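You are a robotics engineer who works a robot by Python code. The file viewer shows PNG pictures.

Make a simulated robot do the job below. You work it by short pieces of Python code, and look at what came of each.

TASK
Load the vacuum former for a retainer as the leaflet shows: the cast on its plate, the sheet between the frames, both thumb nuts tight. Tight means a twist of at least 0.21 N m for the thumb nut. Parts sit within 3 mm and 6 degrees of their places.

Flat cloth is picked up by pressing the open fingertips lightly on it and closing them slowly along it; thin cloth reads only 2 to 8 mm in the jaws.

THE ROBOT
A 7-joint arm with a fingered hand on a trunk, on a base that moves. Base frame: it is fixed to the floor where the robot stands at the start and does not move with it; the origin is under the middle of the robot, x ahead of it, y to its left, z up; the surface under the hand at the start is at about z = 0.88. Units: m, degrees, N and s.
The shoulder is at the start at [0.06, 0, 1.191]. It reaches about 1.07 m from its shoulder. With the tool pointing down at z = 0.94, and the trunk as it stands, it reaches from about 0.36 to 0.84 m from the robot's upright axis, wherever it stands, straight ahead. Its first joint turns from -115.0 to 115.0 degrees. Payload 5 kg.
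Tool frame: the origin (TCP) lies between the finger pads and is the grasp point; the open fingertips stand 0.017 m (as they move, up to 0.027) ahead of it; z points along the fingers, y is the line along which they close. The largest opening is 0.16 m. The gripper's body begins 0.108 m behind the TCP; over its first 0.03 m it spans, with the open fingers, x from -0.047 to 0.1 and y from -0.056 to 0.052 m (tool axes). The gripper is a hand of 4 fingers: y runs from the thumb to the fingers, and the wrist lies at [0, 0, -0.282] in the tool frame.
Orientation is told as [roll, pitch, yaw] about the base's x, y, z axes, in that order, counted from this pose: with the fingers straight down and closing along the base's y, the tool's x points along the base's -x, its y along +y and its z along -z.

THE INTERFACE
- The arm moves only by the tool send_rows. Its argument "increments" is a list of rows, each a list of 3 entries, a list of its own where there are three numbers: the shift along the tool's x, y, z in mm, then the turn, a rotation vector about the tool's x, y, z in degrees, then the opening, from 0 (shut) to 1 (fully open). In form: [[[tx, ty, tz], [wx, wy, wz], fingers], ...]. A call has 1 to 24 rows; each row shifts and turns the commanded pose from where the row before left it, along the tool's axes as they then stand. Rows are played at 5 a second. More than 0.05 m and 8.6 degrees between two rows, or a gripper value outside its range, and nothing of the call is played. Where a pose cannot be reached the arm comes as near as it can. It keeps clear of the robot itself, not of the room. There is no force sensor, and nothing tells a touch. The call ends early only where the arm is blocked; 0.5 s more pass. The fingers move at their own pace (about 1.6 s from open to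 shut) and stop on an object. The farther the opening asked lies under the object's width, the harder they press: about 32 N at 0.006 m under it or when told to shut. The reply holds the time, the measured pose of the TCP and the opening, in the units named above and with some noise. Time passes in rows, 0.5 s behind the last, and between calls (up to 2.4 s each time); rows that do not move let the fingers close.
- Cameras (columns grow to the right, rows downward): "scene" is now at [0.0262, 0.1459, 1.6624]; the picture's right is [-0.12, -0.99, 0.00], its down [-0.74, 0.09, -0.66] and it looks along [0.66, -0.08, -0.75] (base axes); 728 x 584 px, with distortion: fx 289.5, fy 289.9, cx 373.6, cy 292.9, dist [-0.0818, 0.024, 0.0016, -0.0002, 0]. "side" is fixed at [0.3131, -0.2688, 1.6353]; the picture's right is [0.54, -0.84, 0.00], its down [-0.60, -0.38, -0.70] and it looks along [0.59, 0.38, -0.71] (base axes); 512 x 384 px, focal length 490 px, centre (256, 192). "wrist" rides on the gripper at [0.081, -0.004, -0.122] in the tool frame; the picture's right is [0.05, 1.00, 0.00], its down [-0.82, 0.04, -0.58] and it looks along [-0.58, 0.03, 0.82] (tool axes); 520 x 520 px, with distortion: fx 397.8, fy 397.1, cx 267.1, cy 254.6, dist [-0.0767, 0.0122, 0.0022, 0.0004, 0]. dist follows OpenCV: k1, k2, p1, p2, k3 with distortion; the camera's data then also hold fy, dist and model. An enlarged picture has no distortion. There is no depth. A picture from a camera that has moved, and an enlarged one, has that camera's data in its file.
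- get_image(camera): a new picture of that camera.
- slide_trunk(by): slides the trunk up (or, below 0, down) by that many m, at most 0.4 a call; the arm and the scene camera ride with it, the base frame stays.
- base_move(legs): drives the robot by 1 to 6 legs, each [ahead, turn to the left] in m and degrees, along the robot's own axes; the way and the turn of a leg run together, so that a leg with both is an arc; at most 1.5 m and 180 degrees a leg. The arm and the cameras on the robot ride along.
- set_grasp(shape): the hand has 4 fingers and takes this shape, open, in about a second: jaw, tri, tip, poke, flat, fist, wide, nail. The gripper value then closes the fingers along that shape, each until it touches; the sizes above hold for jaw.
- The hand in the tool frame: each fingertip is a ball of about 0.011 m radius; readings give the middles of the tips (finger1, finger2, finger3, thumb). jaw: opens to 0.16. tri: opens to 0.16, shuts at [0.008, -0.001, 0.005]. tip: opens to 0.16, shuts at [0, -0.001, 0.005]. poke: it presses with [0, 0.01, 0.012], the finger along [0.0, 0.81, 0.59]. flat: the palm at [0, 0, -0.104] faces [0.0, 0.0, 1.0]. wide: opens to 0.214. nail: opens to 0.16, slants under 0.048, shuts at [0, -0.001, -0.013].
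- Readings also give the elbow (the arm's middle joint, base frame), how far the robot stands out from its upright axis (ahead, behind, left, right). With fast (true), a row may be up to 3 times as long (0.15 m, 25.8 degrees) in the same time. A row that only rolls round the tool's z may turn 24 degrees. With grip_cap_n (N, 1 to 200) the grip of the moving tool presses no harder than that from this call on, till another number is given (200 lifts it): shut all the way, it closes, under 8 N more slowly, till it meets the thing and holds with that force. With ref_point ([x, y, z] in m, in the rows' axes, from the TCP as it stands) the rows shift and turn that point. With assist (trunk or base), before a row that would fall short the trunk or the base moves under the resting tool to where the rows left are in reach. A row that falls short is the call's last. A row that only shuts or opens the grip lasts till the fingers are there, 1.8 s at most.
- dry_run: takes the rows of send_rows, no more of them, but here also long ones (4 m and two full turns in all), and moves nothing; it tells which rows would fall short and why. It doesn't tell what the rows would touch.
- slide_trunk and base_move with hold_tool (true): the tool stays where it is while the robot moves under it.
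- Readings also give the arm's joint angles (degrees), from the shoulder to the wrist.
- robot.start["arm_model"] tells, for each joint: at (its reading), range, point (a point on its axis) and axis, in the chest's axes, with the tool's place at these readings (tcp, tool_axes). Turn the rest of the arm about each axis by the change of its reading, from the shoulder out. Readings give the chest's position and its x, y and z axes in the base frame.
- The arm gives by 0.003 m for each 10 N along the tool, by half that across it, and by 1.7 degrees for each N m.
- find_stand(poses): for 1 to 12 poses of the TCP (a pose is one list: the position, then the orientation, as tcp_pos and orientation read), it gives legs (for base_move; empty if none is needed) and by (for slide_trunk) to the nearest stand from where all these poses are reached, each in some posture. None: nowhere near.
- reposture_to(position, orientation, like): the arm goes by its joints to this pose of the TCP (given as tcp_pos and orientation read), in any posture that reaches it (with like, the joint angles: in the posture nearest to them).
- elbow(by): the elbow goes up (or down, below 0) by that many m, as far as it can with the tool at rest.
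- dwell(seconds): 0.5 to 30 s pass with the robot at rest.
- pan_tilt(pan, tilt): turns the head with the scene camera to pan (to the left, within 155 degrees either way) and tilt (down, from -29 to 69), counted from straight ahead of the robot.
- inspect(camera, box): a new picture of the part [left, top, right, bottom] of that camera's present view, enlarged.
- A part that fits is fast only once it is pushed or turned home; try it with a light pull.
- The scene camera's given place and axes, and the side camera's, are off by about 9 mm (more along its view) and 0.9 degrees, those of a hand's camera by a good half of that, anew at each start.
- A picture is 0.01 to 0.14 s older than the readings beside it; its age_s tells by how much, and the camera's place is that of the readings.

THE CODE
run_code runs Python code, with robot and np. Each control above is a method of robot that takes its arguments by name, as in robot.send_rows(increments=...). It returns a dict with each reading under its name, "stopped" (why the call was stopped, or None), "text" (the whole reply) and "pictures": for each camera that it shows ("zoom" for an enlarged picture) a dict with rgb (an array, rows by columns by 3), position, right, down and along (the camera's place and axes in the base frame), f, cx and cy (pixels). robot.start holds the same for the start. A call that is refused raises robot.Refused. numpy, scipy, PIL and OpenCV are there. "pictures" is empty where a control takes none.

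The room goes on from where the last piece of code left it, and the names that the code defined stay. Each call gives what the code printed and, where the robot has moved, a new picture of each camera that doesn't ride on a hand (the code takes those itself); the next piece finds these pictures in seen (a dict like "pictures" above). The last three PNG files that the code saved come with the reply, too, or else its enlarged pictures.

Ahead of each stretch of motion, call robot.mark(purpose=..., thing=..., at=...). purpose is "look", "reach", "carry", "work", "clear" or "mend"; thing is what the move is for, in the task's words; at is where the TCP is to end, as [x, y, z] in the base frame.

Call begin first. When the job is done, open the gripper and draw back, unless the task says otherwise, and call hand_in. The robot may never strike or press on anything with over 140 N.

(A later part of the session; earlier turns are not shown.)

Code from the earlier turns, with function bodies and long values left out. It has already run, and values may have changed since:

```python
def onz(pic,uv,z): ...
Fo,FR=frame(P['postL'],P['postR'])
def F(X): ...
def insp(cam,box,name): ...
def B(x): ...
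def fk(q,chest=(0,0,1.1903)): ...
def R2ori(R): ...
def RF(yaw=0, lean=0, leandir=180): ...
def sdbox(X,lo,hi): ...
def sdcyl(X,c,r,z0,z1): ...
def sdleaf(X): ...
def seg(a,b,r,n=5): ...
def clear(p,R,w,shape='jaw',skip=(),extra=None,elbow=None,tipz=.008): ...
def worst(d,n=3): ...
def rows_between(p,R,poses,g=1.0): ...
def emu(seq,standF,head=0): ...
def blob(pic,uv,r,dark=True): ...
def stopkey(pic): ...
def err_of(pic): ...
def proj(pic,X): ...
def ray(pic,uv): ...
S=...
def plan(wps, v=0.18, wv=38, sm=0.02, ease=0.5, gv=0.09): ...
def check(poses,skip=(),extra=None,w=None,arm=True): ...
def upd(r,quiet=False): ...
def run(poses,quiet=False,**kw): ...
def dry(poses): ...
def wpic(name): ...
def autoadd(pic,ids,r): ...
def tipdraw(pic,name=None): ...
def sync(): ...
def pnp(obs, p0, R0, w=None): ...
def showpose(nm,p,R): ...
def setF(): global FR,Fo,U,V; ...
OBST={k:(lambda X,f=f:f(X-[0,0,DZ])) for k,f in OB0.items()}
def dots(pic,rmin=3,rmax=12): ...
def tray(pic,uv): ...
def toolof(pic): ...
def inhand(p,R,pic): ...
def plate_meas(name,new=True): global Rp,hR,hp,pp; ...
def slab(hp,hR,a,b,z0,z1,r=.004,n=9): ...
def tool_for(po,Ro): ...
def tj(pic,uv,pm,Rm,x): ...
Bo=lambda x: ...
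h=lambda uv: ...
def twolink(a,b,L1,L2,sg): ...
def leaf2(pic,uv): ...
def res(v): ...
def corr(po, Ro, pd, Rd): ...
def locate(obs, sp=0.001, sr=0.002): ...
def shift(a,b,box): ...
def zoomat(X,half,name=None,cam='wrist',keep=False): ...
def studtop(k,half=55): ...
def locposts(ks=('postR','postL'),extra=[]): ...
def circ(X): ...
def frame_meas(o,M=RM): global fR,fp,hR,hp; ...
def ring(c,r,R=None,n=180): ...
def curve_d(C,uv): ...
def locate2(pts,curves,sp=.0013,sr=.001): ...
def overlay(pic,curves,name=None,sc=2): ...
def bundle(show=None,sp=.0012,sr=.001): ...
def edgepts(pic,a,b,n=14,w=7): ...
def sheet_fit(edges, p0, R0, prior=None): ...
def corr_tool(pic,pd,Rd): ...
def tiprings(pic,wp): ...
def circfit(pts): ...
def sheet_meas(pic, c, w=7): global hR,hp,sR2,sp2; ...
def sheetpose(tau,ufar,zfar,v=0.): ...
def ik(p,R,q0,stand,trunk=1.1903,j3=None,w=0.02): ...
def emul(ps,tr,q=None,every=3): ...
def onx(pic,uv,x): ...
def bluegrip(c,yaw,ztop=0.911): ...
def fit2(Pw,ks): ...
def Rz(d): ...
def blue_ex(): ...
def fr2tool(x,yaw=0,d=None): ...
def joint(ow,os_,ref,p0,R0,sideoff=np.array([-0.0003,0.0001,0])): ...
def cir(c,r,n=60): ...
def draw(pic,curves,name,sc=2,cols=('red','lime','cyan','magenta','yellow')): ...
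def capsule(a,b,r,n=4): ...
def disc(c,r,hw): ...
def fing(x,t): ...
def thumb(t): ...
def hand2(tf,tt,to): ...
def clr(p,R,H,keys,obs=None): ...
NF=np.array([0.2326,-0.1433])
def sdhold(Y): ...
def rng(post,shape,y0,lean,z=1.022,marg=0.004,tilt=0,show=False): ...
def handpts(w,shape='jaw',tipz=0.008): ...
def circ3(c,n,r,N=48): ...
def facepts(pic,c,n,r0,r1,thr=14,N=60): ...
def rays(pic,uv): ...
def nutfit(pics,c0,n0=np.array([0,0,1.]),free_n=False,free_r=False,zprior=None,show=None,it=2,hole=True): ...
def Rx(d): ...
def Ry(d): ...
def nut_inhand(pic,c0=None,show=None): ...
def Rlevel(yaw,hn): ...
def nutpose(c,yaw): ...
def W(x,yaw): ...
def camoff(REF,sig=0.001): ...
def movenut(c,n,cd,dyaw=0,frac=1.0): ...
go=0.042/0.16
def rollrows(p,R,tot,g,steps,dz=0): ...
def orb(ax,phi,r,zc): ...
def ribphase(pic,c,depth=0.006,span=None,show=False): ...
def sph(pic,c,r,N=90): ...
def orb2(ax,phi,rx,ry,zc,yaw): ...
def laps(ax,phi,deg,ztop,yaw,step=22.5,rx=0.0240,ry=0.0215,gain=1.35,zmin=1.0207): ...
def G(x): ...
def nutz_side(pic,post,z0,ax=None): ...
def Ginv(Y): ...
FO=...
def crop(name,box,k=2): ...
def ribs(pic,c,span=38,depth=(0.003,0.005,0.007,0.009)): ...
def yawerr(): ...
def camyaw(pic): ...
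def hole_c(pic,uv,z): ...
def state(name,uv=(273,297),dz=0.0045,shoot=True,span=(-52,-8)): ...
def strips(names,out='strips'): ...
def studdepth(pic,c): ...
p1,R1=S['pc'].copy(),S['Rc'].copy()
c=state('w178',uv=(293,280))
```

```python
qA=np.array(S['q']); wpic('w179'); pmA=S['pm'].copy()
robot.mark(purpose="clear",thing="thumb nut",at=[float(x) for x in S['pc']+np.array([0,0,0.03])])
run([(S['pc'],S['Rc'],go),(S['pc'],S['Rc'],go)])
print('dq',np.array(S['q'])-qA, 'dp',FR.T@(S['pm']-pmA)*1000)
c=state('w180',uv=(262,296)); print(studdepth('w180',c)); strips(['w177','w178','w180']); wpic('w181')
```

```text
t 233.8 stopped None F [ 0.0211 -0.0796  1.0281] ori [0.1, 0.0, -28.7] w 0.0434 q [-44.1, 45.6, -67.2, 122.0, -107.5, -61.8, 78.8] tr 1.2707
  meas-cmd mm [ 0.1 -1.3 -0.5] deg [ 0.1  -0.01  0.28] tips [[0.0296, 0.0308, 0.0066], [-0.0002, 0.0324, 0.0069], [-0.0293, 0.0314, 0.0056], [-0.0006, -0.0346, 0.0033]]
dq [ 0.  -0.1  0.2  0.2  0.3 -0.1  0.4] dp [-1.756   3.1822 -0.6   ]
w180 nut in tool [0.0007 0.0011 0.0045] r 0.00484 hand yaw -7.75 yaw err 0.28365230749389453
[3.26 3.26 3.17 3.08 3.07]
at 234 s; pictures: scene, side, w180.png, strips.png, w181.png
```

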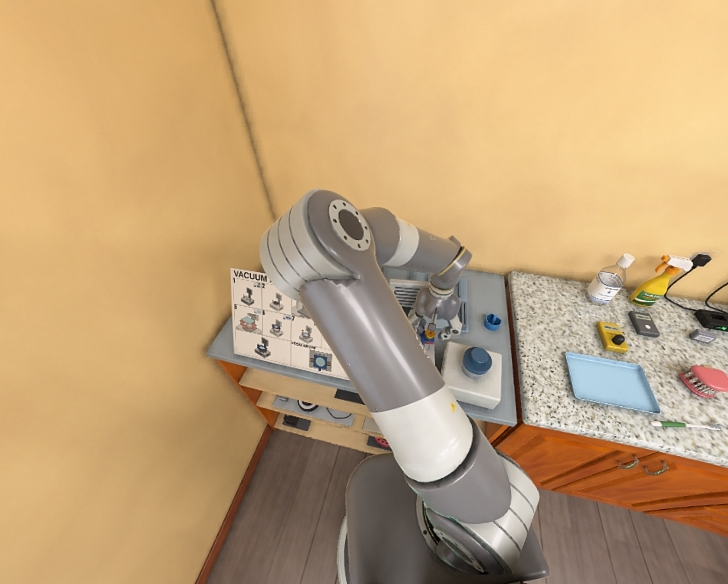

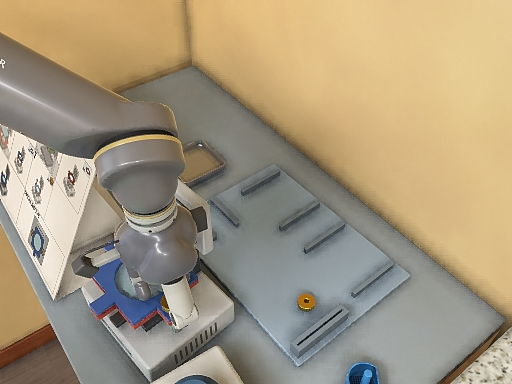

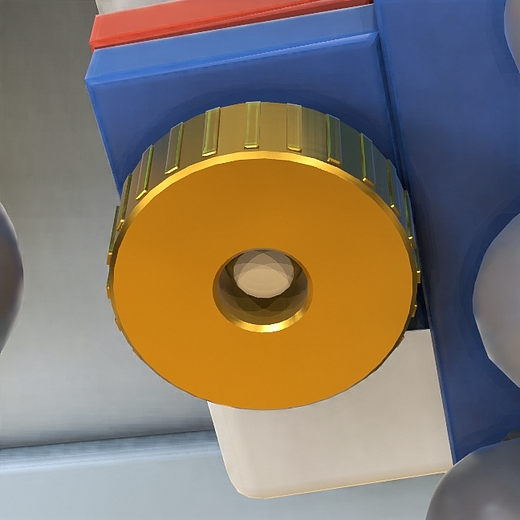

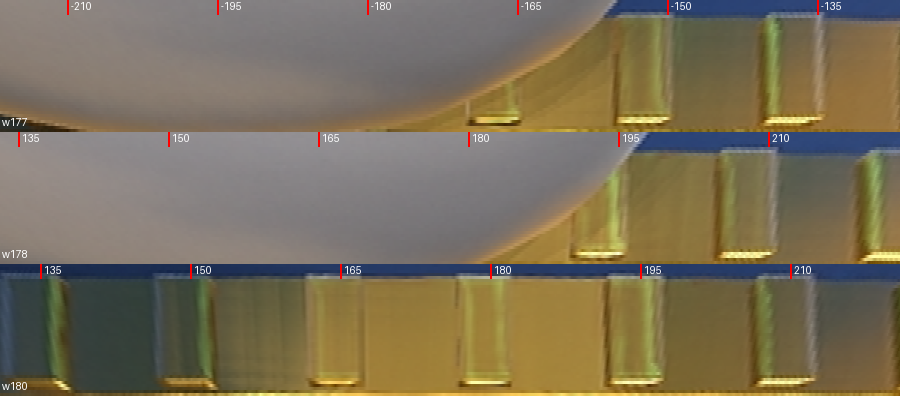

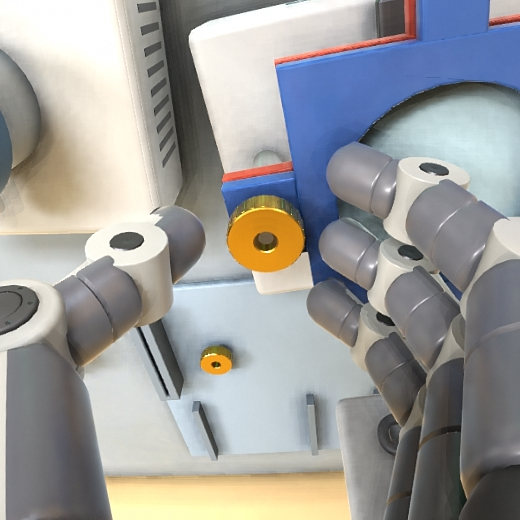

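```python
cN=S['pc']+S['Rc']@np.array([0.0007,0.0011,0.0047]); print(F(cN))
def gpose(c,yaw,tilt,h):
    """commanded tool pose with the nut's top centre c at tool point h; thumb side tipped down by tilt"""
    R=RF(yaw)@Rx(-tilt); return c-R@np.array(h),R
hT=(0,0.0008,0.0027)
pT,RT_=gpose(cN,28,6,hT); print(F(pT),'thumb z',(pT+RT_@np.array([0,-0.022,0.0035]))[2],'finger z',(pT+RT_@np.array([0,0.025,0.0072]))[2])
robot.mark(purpose="work",thing="thumb nut",at=[float(x) for x in pT])
ps=plan([(pT,RT_,go)],v=0.05,wv=40)
ps+=[(pT,RT_,0.0)]*7
print(len(ps)); check(ps[:-7],skip=['nutF','holder'])
run(ps,grip_cap_n=200)
c=state('w182',uv=(285,305),dz=0.0027); print(studdepth('w182',c)); print(S['r']['fingertips'])
```

```text
[ 0.0205 -0.0772  1.0239]
[ 0.021  -0.0781  1.0265] thumb z 1.020721133521203 finger z 1.02195424028192
15
8 rows; clear blue:3 coil:13 heater:15 postR:16 column:22 | ik err 0.0 [ -36.   42.  -61.  120. -109.  -64.   42.]
t 238.1 stopped None F [ 0.0228 -0.0818  1.0251] ori [6.1, 0.1, 6.9] w 0.0157 q [-35.5, 42.0, -60.5, 120.1, -108.9, -63.6, 42.2] tr 1.2703
  meas-cmd mm [ 1.8 -3.6 -1.4] deg [ 0.04  0.14 -0.12] tips [[0.0299, -0.0036, -0.0007], [0.0003, 0.0256, 0.006], [-0.0294, -0.004, 0.0], [-0.0001, -0.0212, 0.0024]]
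w182 nut in tool [-0.0003  0.0036  0.0031] r 0.00487 hand yaw 27.89 yaw err -0.11643482789492375
[3.04 3.12 3.32 3.21 3.03]
[[0.0299, -0.0036, -0.0007], [0.0003, 0.0256, 0.006], [-0.0294, -0.004, 0.0], [-0.0001, -0.0212, 0.0024]]
at 238 s; pictures: scene, side, w182.png
```

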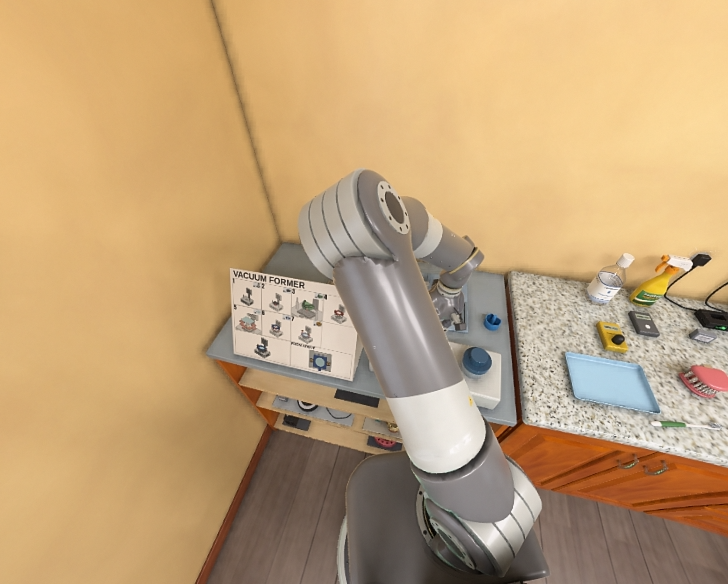

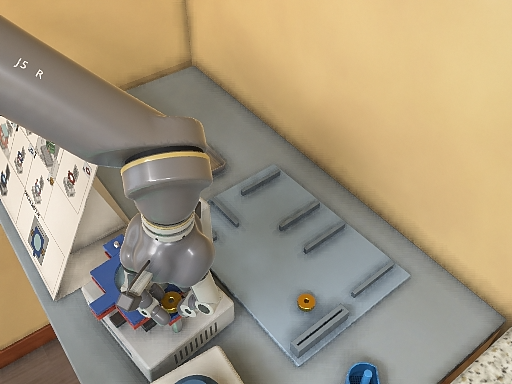

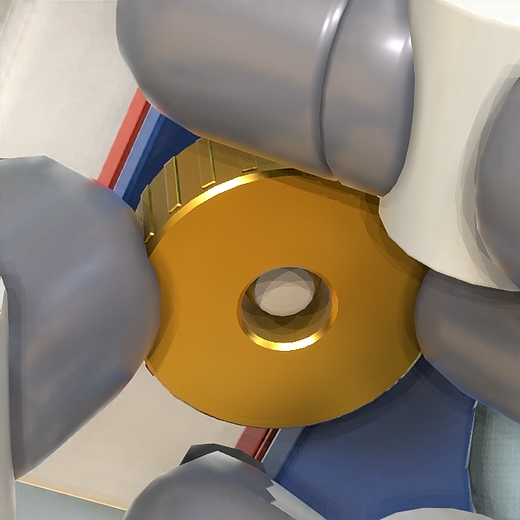

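```python
def turn(c,deg,steps,g=0.0,shift=None):
    p0,R0=S['pc'].copy(),S['Rc'].copy(); out=[]; s=np.cumsum(steps)/np.sum(steps)
    if shift is not None: p0=p0+R0@np.array(shift)
    for f in s: D=Rz(deg*f); out.append((c+D@(p0-c),D@R0,g))
    return out
run(turn(cN,-13,[2,4,4,3],shift=[0,-0.002,0]))
c=state('w183',uv=(287,305),dz=0.0027); print(studdepth('w183',c)); strips(['w180','w182','w183'])
```

```text
t 239.3 stopped None F [ 0.0241 -0.0816  1.0244] ori [6.1, 0.1, -5.3] w 0.0126 q [-35.9, 42.1, -61.4, 121.0, -106.9, -63.1, 52.2] tr 1.2704
  meas-cmd mm [ 2.9 -1.4 -1.9] deg [0.07 0.12 0.68] tips [[0.0298, -0.0069, -0.0003], [0.0004, 0.0263, 0.007], [-0.0303, -0.007, 0.0003], [-0.0005, -0.0192, 0.0019]]
w183 nut in tool [0.0007 0.0049 0.0032] r 0.00488 hand yaw 15.74 yaw err 0.6835647659470285
[3.36 3.09 3.25 3.15 3.21]
at 239 s; pictures: scene, side, w183.png, strips.png
```

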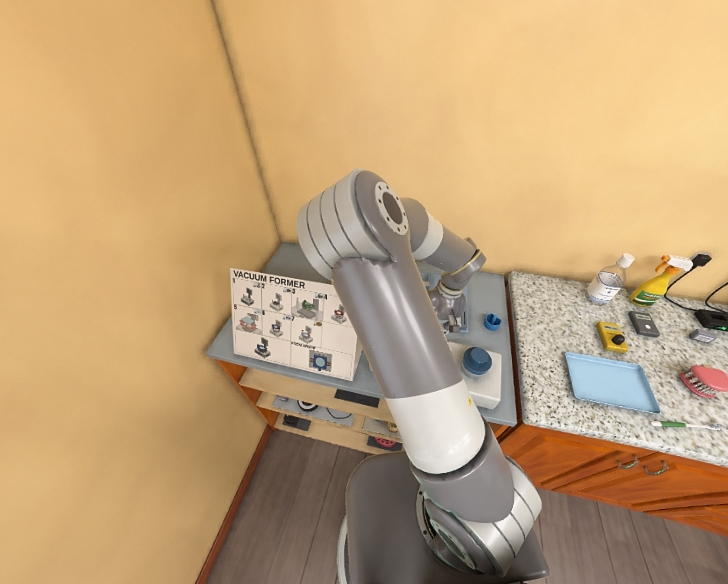

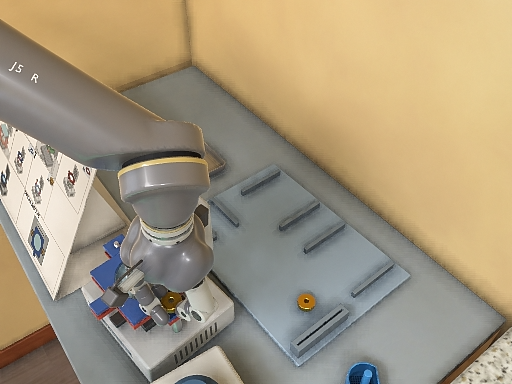

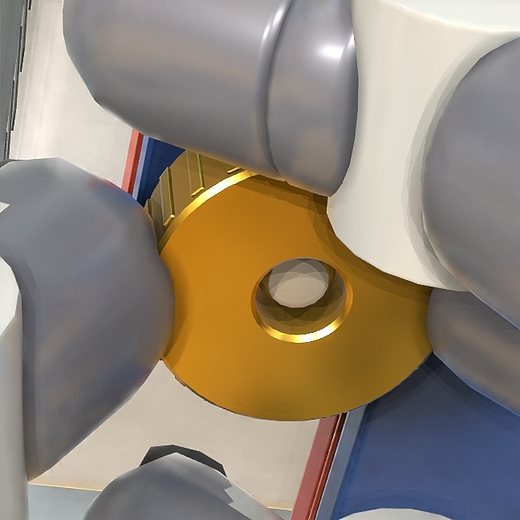

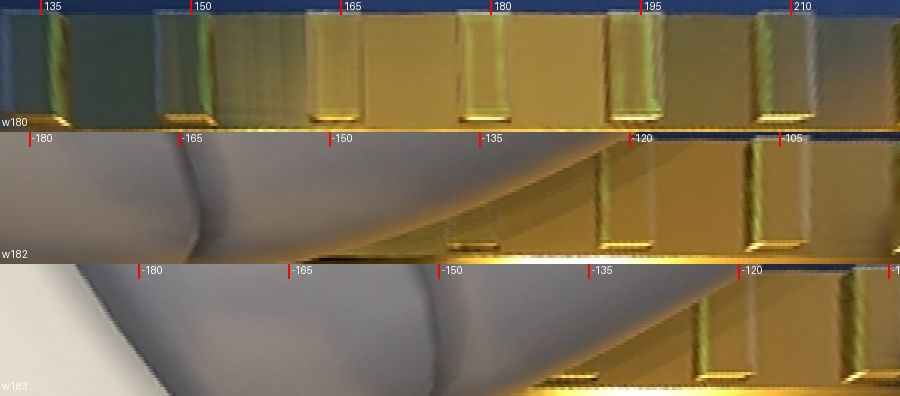

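```python
qA=np.array(S['q']); yA=yawerr(); pmA=S['pm'].copy()
robot.mark(purpose="clear",thing="thumb nut",at=[float(x) for x in S['pc']+np.array([0,0,0.03])])
run([(S['pc'],S['Rc'],go),(S['pc'],S['Rc'],go)])
print('dq',np.array(S['q'])-qA,'dyaw',yawerr()-yA,'dp',FR.T@(S['pm']-pmA)*1000)
c=state('w184',uv=(280,305),dz=0.0027); strips(['w182','w183','w184'])
insp('side',[266,284,330,332],'s69')
NF2=F(onz('s69',(324,135),0.9055)); print(NF2)
for yaw in range(40,125,10):
    R=RF(yaw)@Rx(-1.5); p=B([NF[0],NF[1],0.9065])
    print(yaw,{k:round(v*1000) for k,v in clr(p,R,hand2(0.032,0.034,0.032),['holder','former','pot','heater','cup']).items()},round(clr(p,R,hand2(0.024,0.024,0.0),['holder'])['holder']*1000))
for yaw in range(80,150,4):
    R=RF(yaw)@Rx(-2.5); p=B(G([0,0.074,1.031]))
    a_=clr(p,R,hand2(0.024,0.024,0.003),['heater','coil','leaf']); b_=clr(p,R,hand2(0.031,0.034,0.031),['heater','coil','leaf'])
    print(yaw,{k:(round(a_[k]*1000),round(b_[k]*1000)) for k in a_})
```

```text
t 240.9 stopped None F [ 0.0219 -0.0821  1.025 ] ori [6.1, 0.1, -5.8] w 0.0419 q [-36.3, 42.0, -61.6, 121.2, -107.0, -63.1, 52.8] tr 1.2699
  meas-cmd mm [ 0.6 -2.  -1.3] deg [0.07 0.12 0.18] tips [[0.03, 0.031, 0.0061], [0.0001, 0.032, 0.0063], [-0.0296, 0.0311, 0.0058], [0.0004, -0.0341, 0.0038]]
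dq [-0.4 -0.1 -0.2  0.2 -0.1  0.   0.6] dyaw -0.49999974615063847 dp [-2.2549 -0.5435  0.6   ]
w184 nut in tool [0.0004 0.0025 0.003 ] r 0.00486 hand yaw 15.25 yaw err 0.18356501979639006
[ 0.2322 -0.1429  0.9055]
40 {'holder': -2, 'former': 34, 'pot': 96, 'heater': 97, 'cup': 74} 1
50 {'holder': -2, 'former': 39, 'pot': 91, 'heater': 101, 'cup': 87} 3
60 {'holder': 4, 'former': 42, 'pot': 90, 'heater': 100, 'cup': 87} 6
70 {'holder': 11, 'former': 41, 'pot': 92, 'heater': 95, 'cup': 85} 4
80 {'holder': 9, 'former': 37, 'pot': 95, 'heater': 92, 'cup': 84} 2
90 {'holder': 1, 'former': 31, 'pot': 102, 'heater': 90, 'cup': 76} 0
100 {'holder': -4, 'former': 33, 'pot': 97, 'heater': 90, 'cup': 68} -3
110 {'holder': -9, 'former': 41, 'pot': 92, 'heater': 92, 'cup': 59} -4
120 {'holder': -13, 'former': 50, 'pot': 90, 'heater': 95, 'cup': 50} -4
80 {'heater': (0, -4), 'coil': (1, -3), 'leaf': (12, 11)}
84 {'heater': (-2, -6), 'coil': (0, -4), 'leaf': (14, 14)}
88 {'heater': (-2, -6), 'coil': (0, -2), 'leaf': (16, 17)}
92 {'heater': (-1, -5), 'coil': (4, 4), 'leaf': (18, 21)}
96 {'heater': (-2, -3), 'coil': (9, 9), 'leaf': (19, 19)}
100 {'heater': (2, 2), 'coil': (14, 14), 'leaf': (16, 16)}
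104 {'heater': (7, 7), 'coil': (19, 19), 'leaf': (14, 14)}
108 {'heater': (10, 10), 'coil': (22, 22), 'leaf': (11, 11)}
112 {'heater': (10, 10), 'coil': (23, 23), 'leaf': (9, 9)}
116 {'heater': (10, 10), 'coil': (24, 24), 'leaf': (7, 7)}
120 {'heater': (11, 11), 'coil': (24, 24), 'leaf': (6, 6)}
124 {'heater': (12, 12), 'coil': (21, 21), 'leaf': (5, 5)}
128 {'heater': (7, 7), 'coil': (17, 17), 'leaf': (5, 5)}
132 {'heater': (3, 3), 'coil': (15, 15), 'leaf': (5, 5)}
136 {'heater': (-1, -1), 'coil': (13, 13), 'leaf': (6, 6)}
140 {'heater': (-5, -5), 'coil': (11, 11), 'leaf': (7, 7)}
144 {'heater': (-9, -9), 'coil': (10, 10), 'leaf': (9, 8)}
148 {'heater': (-11, -11), 'coil': (9, 9), 'leaf': (5, 4)}
at 241 s; pictures: scene, side, w184.png, strips.png, s69.png
```

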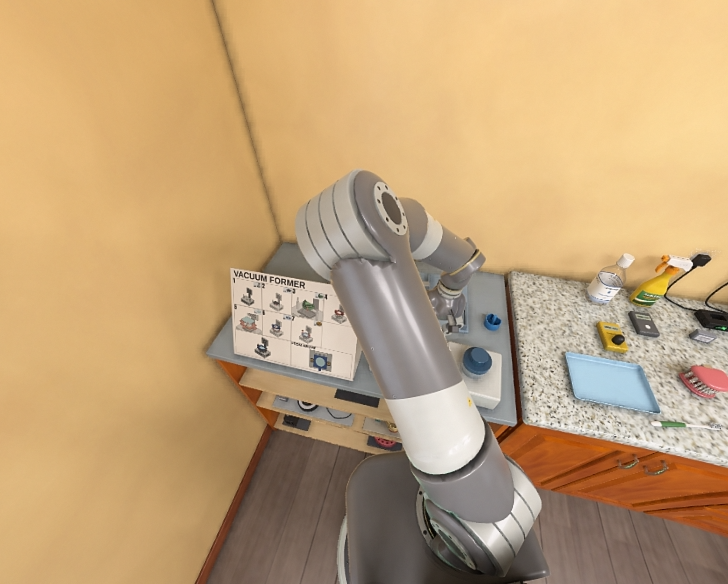

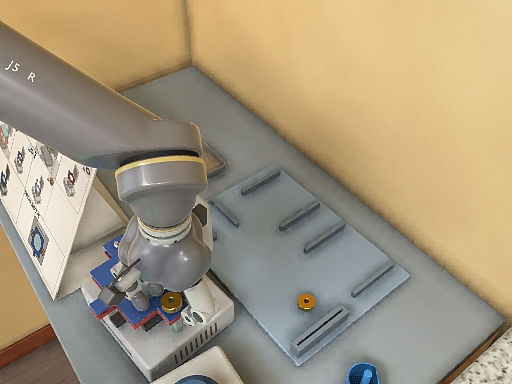

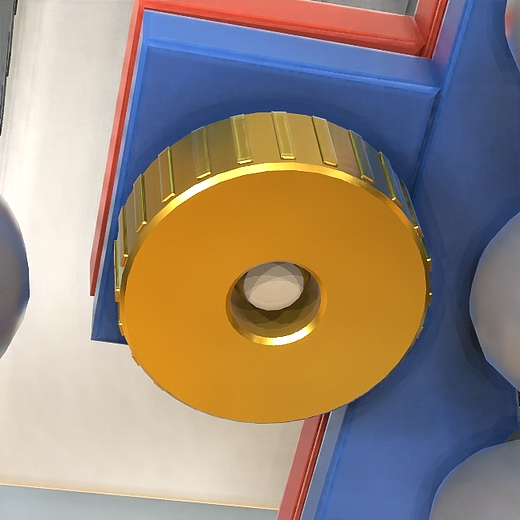

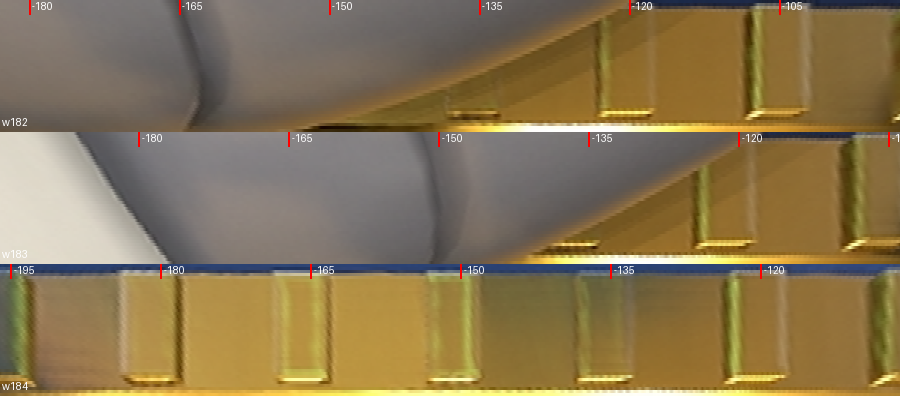

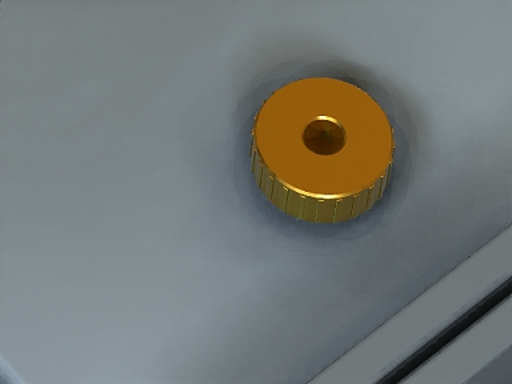

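```python
OBST.pop('nutF',None)
OBST['nutR']=lambda Y: sdcyl(Ginv(Y),(0,-0.074),0.015,1.009,1.024)
gn=0.042/0.16
Rn2=RF(72)@Rx(-1.5); pn2=B([NF[0],NF[1],0.9072])+RF(72)@np.array([0,0.001,0])
dof=FR@np.array([-0.001,0.0006,-0.0006])
wps=[(S['pc']+np.array([0,0,0.026]),S['Rc'],gn),(B([0.03,-0.13,1.068]),RF(28)@Rx(-4),gn),(B([0.12,-0.175,1.04]),RF(48)@Rx(-2),gn),(pn2+dof+np.array([-0.006,-0.002,0.06]),Rn2,gn),(pn2+dof+np.array([0,0,0.027]),Rn2,gn)]
ps=plan(wps,v=0.16); check(ps); dry(ps)
print([round(clear(p,R,g*0.16,'jaw')['nutR']*1000) for p,R,g in ps[:7]])
robot.mark(purpose="reach",thing="thumb nut",at=[float(x) for x in pn2])
run(ps)
insp('wrist',[200,150,320,270],'w185')
c1,_,_,_=nutfit(['w185'],B([NF[0],NF[1],0.9055]),it=3); a,Ra=toolof('w185'); print(F(a),F(S['pc']))
```

```text
14 rows; clear nutR:5 blue:9 postR:16 holder:20 table:27 | ik err 0.0 [  -8.   66.  -46.   78. -110.  -70.   10.]
every row is in reach
[5, 8, 19, 24, 31, 46, 59]
t 244.2 stopped None F [ 0.232  -0.1416  0.9326] ori [1.5, -0.3, 51.0] w 0.042 q [-7.7, 66.0, -46.1, 77.6, -109.8, -69.8, 9.7] tr 1.2701
  meas-cmd mm [ 1.4  0.8 -1. ] deg [ 0.29 -0.09 -0.02] tips [[0.03, 0.031, 0.0061], [0.0001, 0.032, 0.0063], [-0.0296, 0.0311, 0.0058], [0.0004, -0.0341, 0.0038]]
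nut [ 0.2315 -0.1433  0.9058] tilt(F) [0. 0.] r 0.0144 0.00486 n [60, 30] med res mm 0.022
[ 0.2303 -0.1413  0.9337] [ 0.2306 -0.1424  0.9336]
at 244 s; pictures: scene, side, w185.png
```

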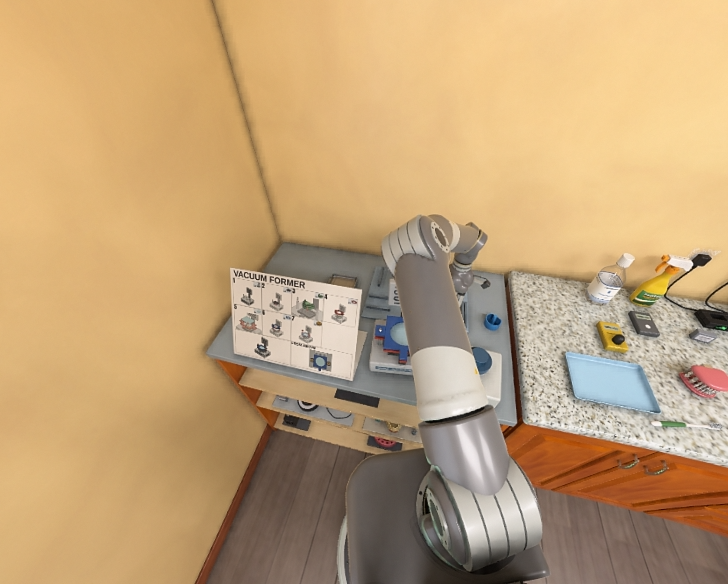

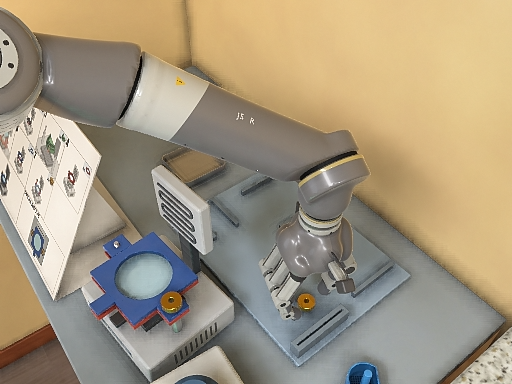

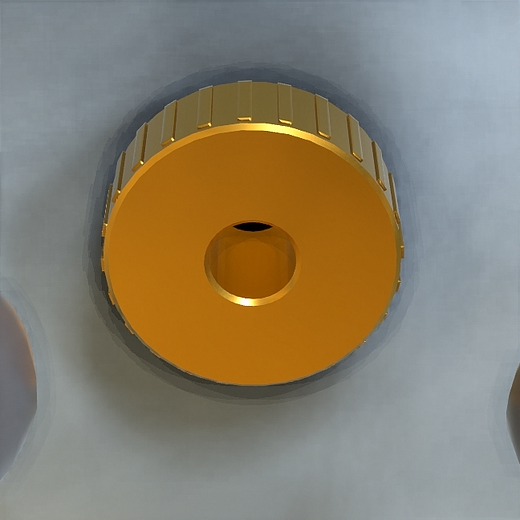

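```python
insp('side',[84,228,164,288],'s70')
pn2=np.array([c1[0],c1[1],c1[2]+0.0002])+RF(72)@np.array([0,0.0005,0])
pc_,Rc_=corr_tool('w185',pn2,Rn2); print(F(pc_))
ps=plan([(pc_+np.array([0,0,0.018]),Rc_,gn),(pc_,Rc_,gn)],v=0.035)
run(ps)
insp('wrist',[190,165,340,315],'w186'); nh=np.array([0,-0.0005,0.0015]); nhn=Rn2.T@np.array([0,0,1.]); nh,nhn,_,_=nut_inhand('w186')
```

```text
[ 0.2313 -0.1443  0.9059]
t 245.7 stopped None F [ 0.2329 -0.1442  0.9082] ori [1.6, -0.1, 51.4] w 0.0415 q [-6.7, 68.6, -45.2, 76.2, -109.2, -68.3, 8.5] tr 1.2702
  meas-cmd mm [1.6 0.1 2.3] deg [ 0.28 -0.12  0.39] tips [[0.03, 0.031, 0.0061], [0.0001, 0.032, 0.0063], [-0.0296, 0.0311, 0.0058], [0.0002, -0.0328, 0.0041]]
nut [ 0.2331 -0.1436  0.9053] tilt(F) [-0.3 -0.1] r 0.0144 0.00486 n [60, 30] med res mm 0.016
nut in tool [ 0.0003 -0.0004  0.0032] axis deg [0.1 1.7] tool [ 0.233  -0.1432  0.9085]
at 246 s; pictures: scene, side, s70.png, w186.png
```

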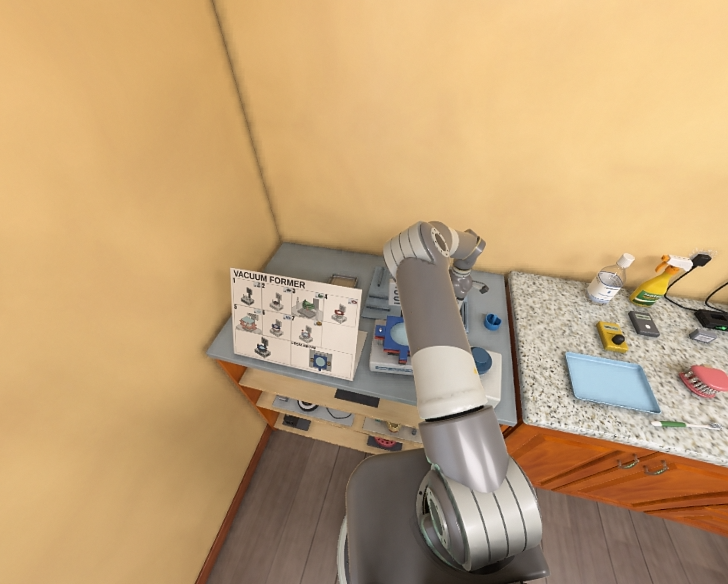

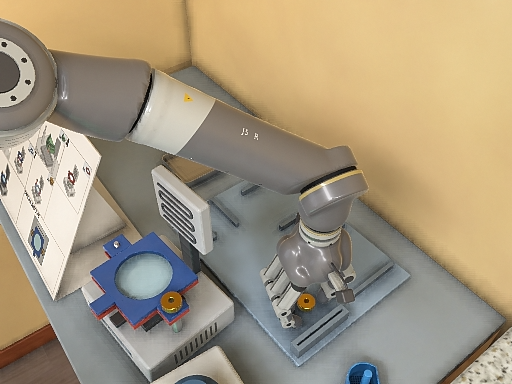

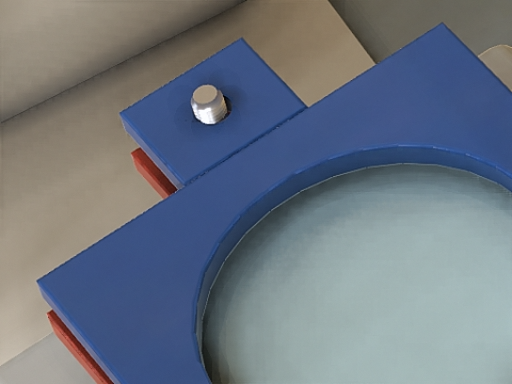

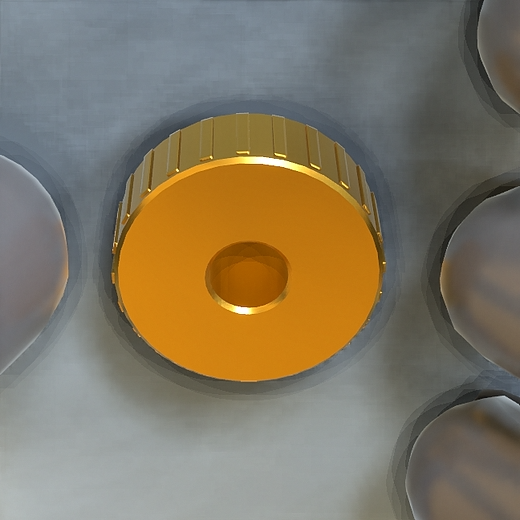

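```python
insp('side',[84,228,212,340],'s71'); insp('scene',[362,305,442,385],'c19')
cT=onz('s70',(205.3,94),1.0208); print(F(cT))
draw('s70',[cir(cT,0.003)]+[cir(cT-[0,0,d],0.00455) for d in (0.007,0.009,0.012)],'o_s70',sc=8); crop('o_s70',(1400,600,1950,1100))
```

```text
[0.0029 0.069  1.0208]
at 246 s; pictures: s71.png, c19.png, o_s70.png
```

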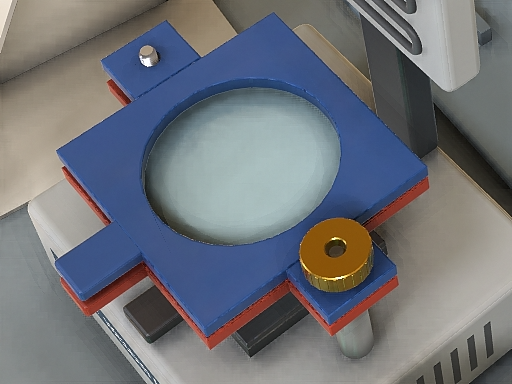

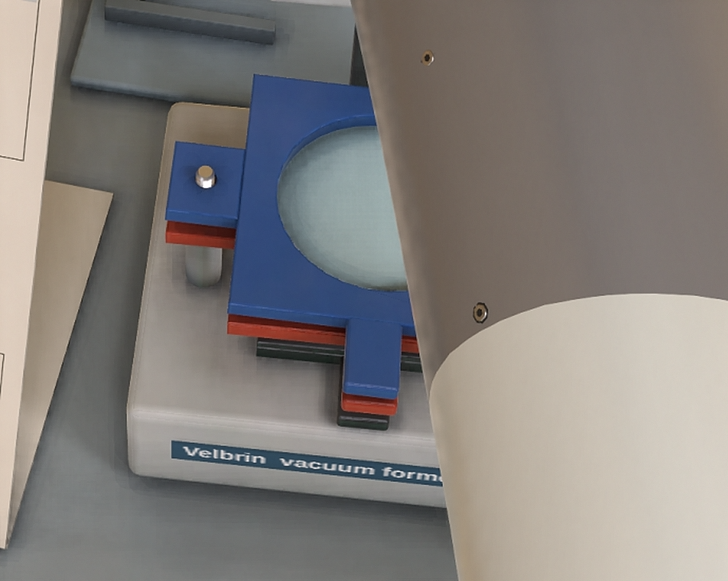

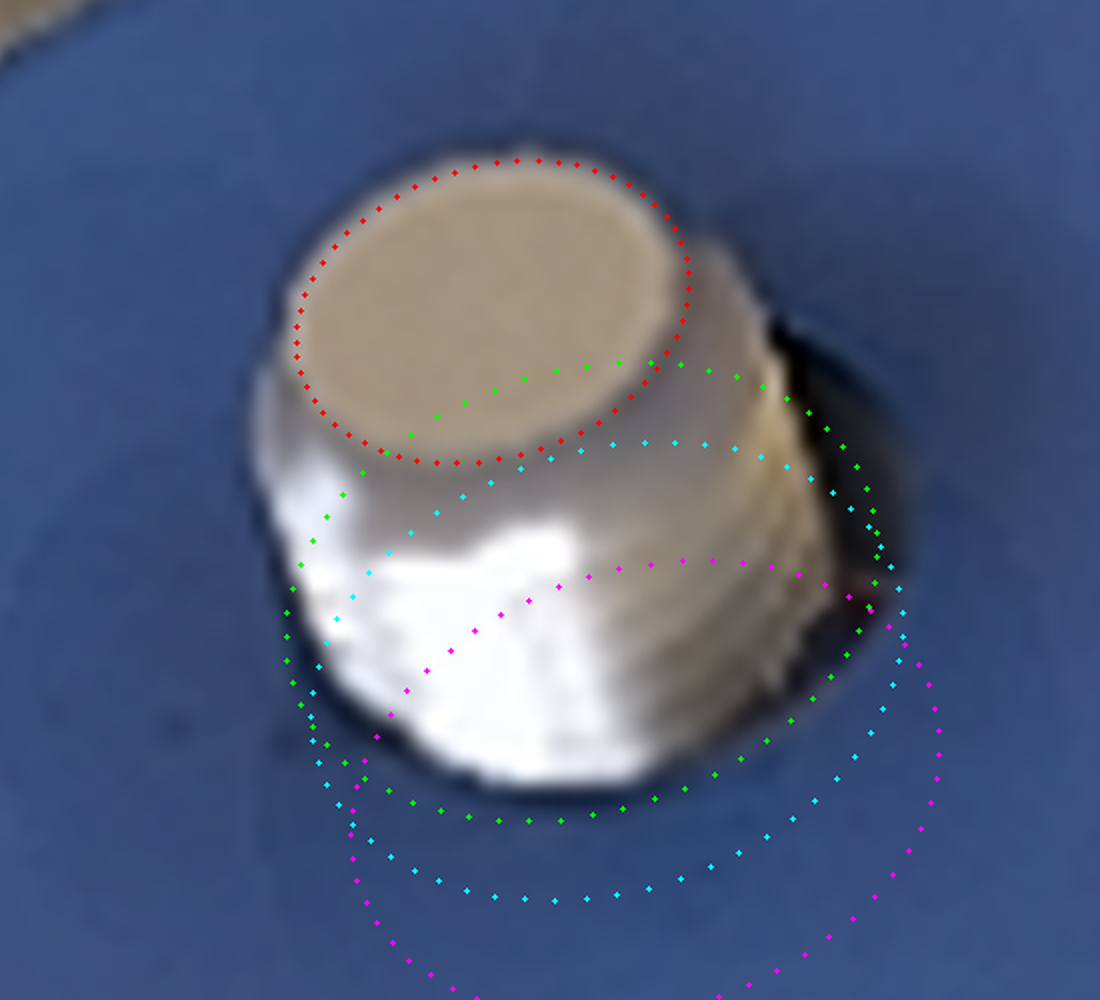

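```python
LIFT=0.0053
def sdblue(Y):
    q=Ginv(Y); q[:,2]-=LIFT*(q[:,1]+0.059)/0.133; return FO['blue'](q)
OBST['blue']=sdblue
pn,Rn=S['pc'].copy(),S['Rc'].copy()
run([(pn,Rn,0.0)]*5,grip_cap_n=12)
insp('wrist',[190,165,340,315],'w187'); nh=np.array([0,0.001,0.0015]); nh,nhn,_,_=nut_inhand('w187')
nhn_=np.array([0,np.radians(2.8),-1.]); nhn_/=np.linalg.norm(nhn_); nhn_keep=nhn.copy(); nhn=nhn_; nh_keep=nh.copy(); nh=np.array([0,0.0011,0.0027])
PL=G([0,0.074,0])[:2]; print(PL)
dofs=FR@np.array([-0.001,0.001,0.0])
wl=[(S['pc']+np.array([0,0,0.034]),S['Rc'],0.0)]
wc=[W([0.20,-0.16,1.0],78),W([0.10,-0.175,1.065],88),W([0.0,-0.15,1.075],98),W([-0.025,-0.04,1.072],112),W([-0.012,0.045,1.062],122),W([PL[0],PL[1],1.045],126)]
ps=plan(wl+wc,v=0.16); check(ps,w=0.024); dry(ps)
for p,R,g in ps[-9:]:
    print(np.round(F(p),3),{k:round(v*1000) for k,v in clr(p,R,hand2(0.024,0.024,0.002),['heater','coil','leaf','blue','nutR']).items()})
```

```text
t 247.8 stopped None F [ 0.2329 -0.144   0.9072] ori [1.3, -0.1, 51.4] w 0.0193 q [-6.9, 68.5, -45.3, 76.6, -109.1, -67.9, 8.2] tr 1.2701
  meas-cmd mm [1.6 0.3 1.3] deg [ 0.18 -0.41  0.4 ] tips [[0.03, 0.0076, 0.0063], [0.0003, 0.0234, 0.0054], [-0.0305, 0.0086, 0.0065], [0.0002, -0.0285, 0.0039]]
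nut [ 0.2341 -0.1425  0.9059] tilt(F) [0. 0.] r 0.0144 0.00486 n [60, 30] med res mm 0.023
nut in tool [-0.0001 -0.0009  0.0028] axis deg [-0.1  1.2] tool [ 0.2333 -0.1424  0.9087]
[0.0028 0.0694]
21 rows; clear table:3 holder:10 leaf:14 blue:15 heater:15 | ik err 0.0 [ -49.   37.  -51.  113. -128.  -60.  -21.]
every row is in reach
[-0.005 -0.121  1.077] {'heater': 45, 'coil': 54, 'leaf': 210, 'blue': 55, 'nutR': 40}
[-0.013 -0.092  1.076] {'heater': 35, 'coil': 36, 'leaf': 180, 'blue': 50, 'nutR': 34}
[-0.019 -0.062  1.075] {'heater': 34, 'coil': 32, 'leaf': 150, 'blue': 48, 'nutR': 35}
[-0.021 -0.031  1.073] {'heater': 33, 'coil': 30, 'leaf': 118, 'blue': 44, 'nutR': 38}
[-0.019 -0.001  1.07 ] {'heater': 27, 'coil': 25, 'leaf': 85, 'blue': 40, 'nutR': 47}
[-0.014  0.028  1.066] {'heater': 19, 'coil': 18, 'leaf': 54, 'blue': 34, 'nutR': 64}
[-0.006  0.053  1.058] {'heater': 21, 'coil': 31, 'leaf': 33, 'blue': 26, 'nutR': 79}
[0.    0.067 1.05 ] {'heater': 20, 'coil': 36, 'leaf': 19, 'blue': 18, 'nutR': 87}
[0.003 0.071 1.048] {'heater': 15, 'coil': 32, 'leaf': 14, 'blue': 15, 'nutR': 89}
at 248 s; pictures: scene, side, w187.png
```

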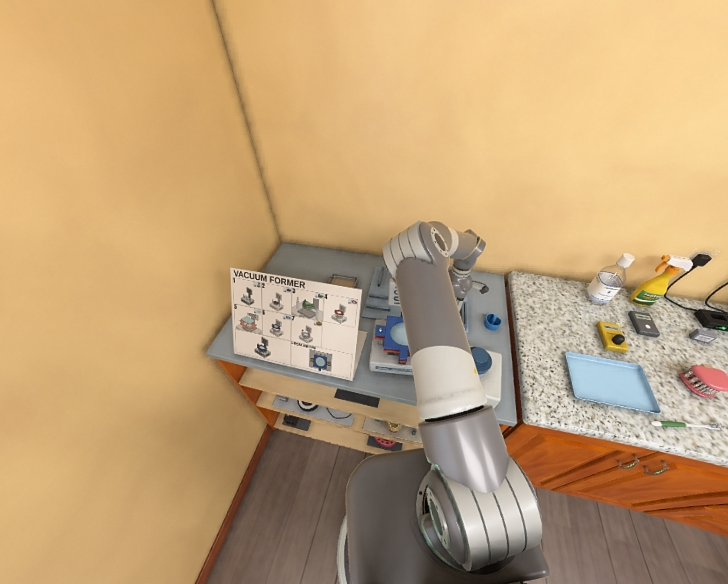

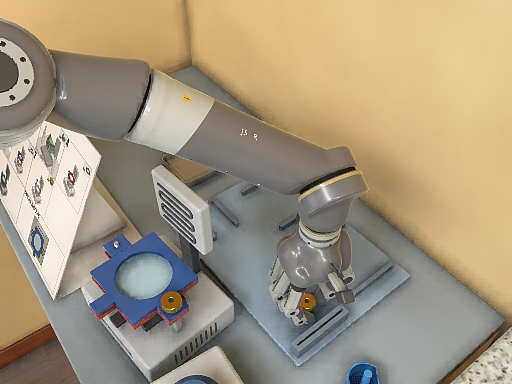

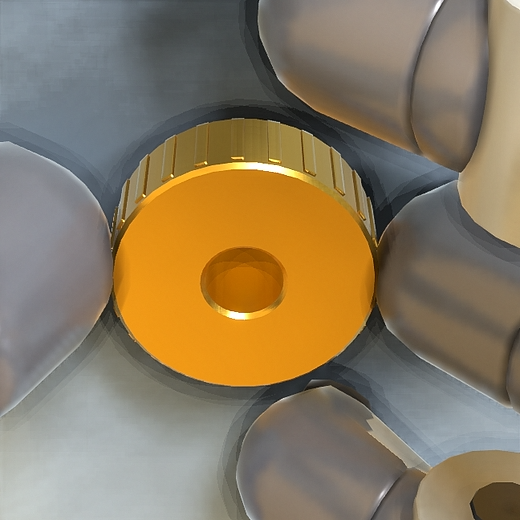

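```python
run([(pn,Rn,0.0)]*3)
nh=np.array([0,0.0005,0.002]); nhn=nhn_keep
insp('wrist',[190,165,340,315],'w188'); nh,nhn,_,_=nut_inhand('w188')
```

```text
t 248.6 stopped None F [ 0.232  -0.1441  0.9049] ori [1.6, -0.1, 51.3] w 0.0179 q [-6.7, 68.7, -45.2, 76.3, -109.1, -68.2, 8.5] tr 1.2701
  meas-cmd mm [ 0.7  0.2 -1. ] deg [ 0.28 -0.12  0.29] tips [[0.0309, 0.0039, 0.0032], [0.0003, 0.0259, 0.0057], [-0.0296, 0.0052, 0.0038], [0.0006, -0.0241, 0.004]]
nut [ 0.231  -0.142   0.9064] tilt(F) [-2.9  0.9] r 0.0144 0.00486 n [57, 30] med res mm 0.023
nut in tool [-0.0002  0.0021  0.0016] axis deg [-0.   4.6] tool [ 0.233  -0.1428  0.9079]
at 249 s; pictures: scene, side, w188.png
```

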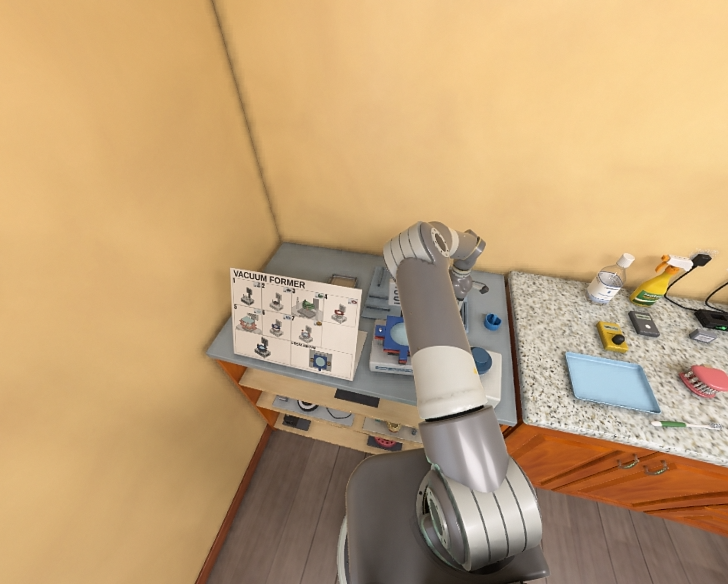

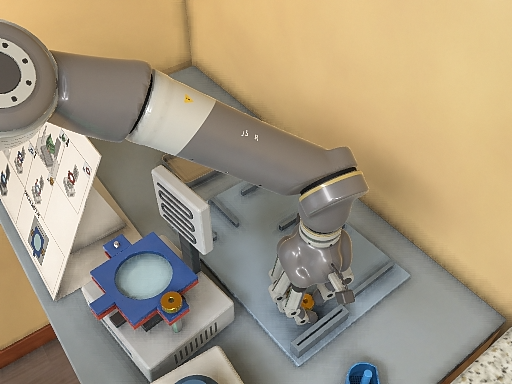

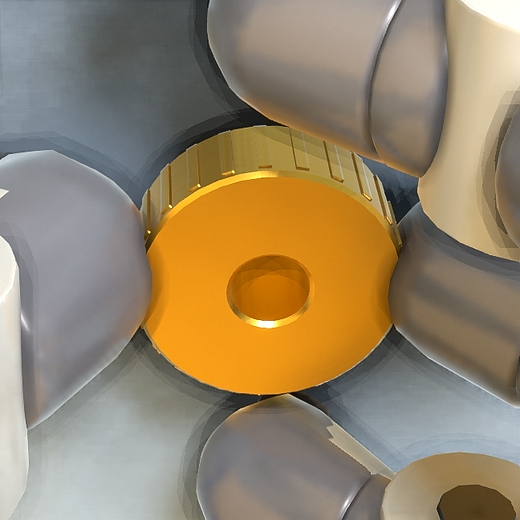

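```python
robot.mark(purpose="carry",thing="thumb nut",at=[float(x) for x in W([PL[0],PL[1],1.033],126)[0]])
run(plan(wl,v=0.07))
insp('wrist',[190,165,340,315],'w189')
h_,hn_,_,_=nut_inhand('w189')
if np.linalg.norm(h_-nh)<0.002:
    nh=h_; nhn=nhn_.copy()
    wc=[W([0.20,-0.16,1.0],77),W([0.10,-0.175,1.065],85),W([0.0,-0.145,1.075],94),W([-0.02,-0.04,1.07],102)]
    ps=plan(wc,v=0.17); check(ps,w=0.024)
    run(ps)
    wpic('w190'); uv=np.ravel(proj('w190',B([PL[0],PL[1],1.0208]))); print(uv)
    insp('wrist',[int(uv[0]-75),int(uv[1]-65),int(uv[0]+45),int(uv[1]+55)],'w191')
```

```text
t 250.1 stopped None F [ 0.2317 -0.144   0.9391] ori [1.8, 0.0, 51.3] w 0.0175 q [-7.4, 65.7, -46.3, 77.0, -110.1, -70.9, 10.1] tr 1.2701
  meas-cmd mm [ 0.4  0.3 -0.8] deg [0.24 0.1  0.29] tips [[0.0309, 0.0039, 0.0032], [0.0003, 0.0259, 0.0057], [-0.0294, 0.0037, 0.0038], [0.0006, -0.0241, 0.004]]
nut [ 0.2317 -0.1426  0.9384] tilt(F) [-2.8  1.1] r 0.0144 0.00486 n [57, 30] med res mm 0.023
nut in tool [-0.0002  0.0021  0.0019] axis deg [-0.2  4.7] tool [ 0.2337 -0.1434  0.9402]
15 rows; clear holder:22 coil:27 heater:30 nutR:31 pot:31 | ik err 0.0 [ -49.   30.  -62.  124. -129.  -59.  -11.]
t 253.5 stopped None F [-0.0194 -0.0391  1.0709] ori [3.0, -0.1, 81.6] w 0.0161 q [-48.9, 30.3, -62.1, 123.6, -128.9, -58.5, -11.4] tr 1.2701
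  meas-cmd mm [-0.6 -0.4 -0.9] deg [0.05 0.22 0.58] tips [[0.0305, 0.0023, 0.0043], [0.0008, 0.0246, 0.0063], [-0.0294, 0.0037, 0.0038], [-0.0002, -0.0249, 0.0041]]
[181.0865 334.7031]
at 253 s; pictures: scene, side, w189.png, w190.png, w191.png
```

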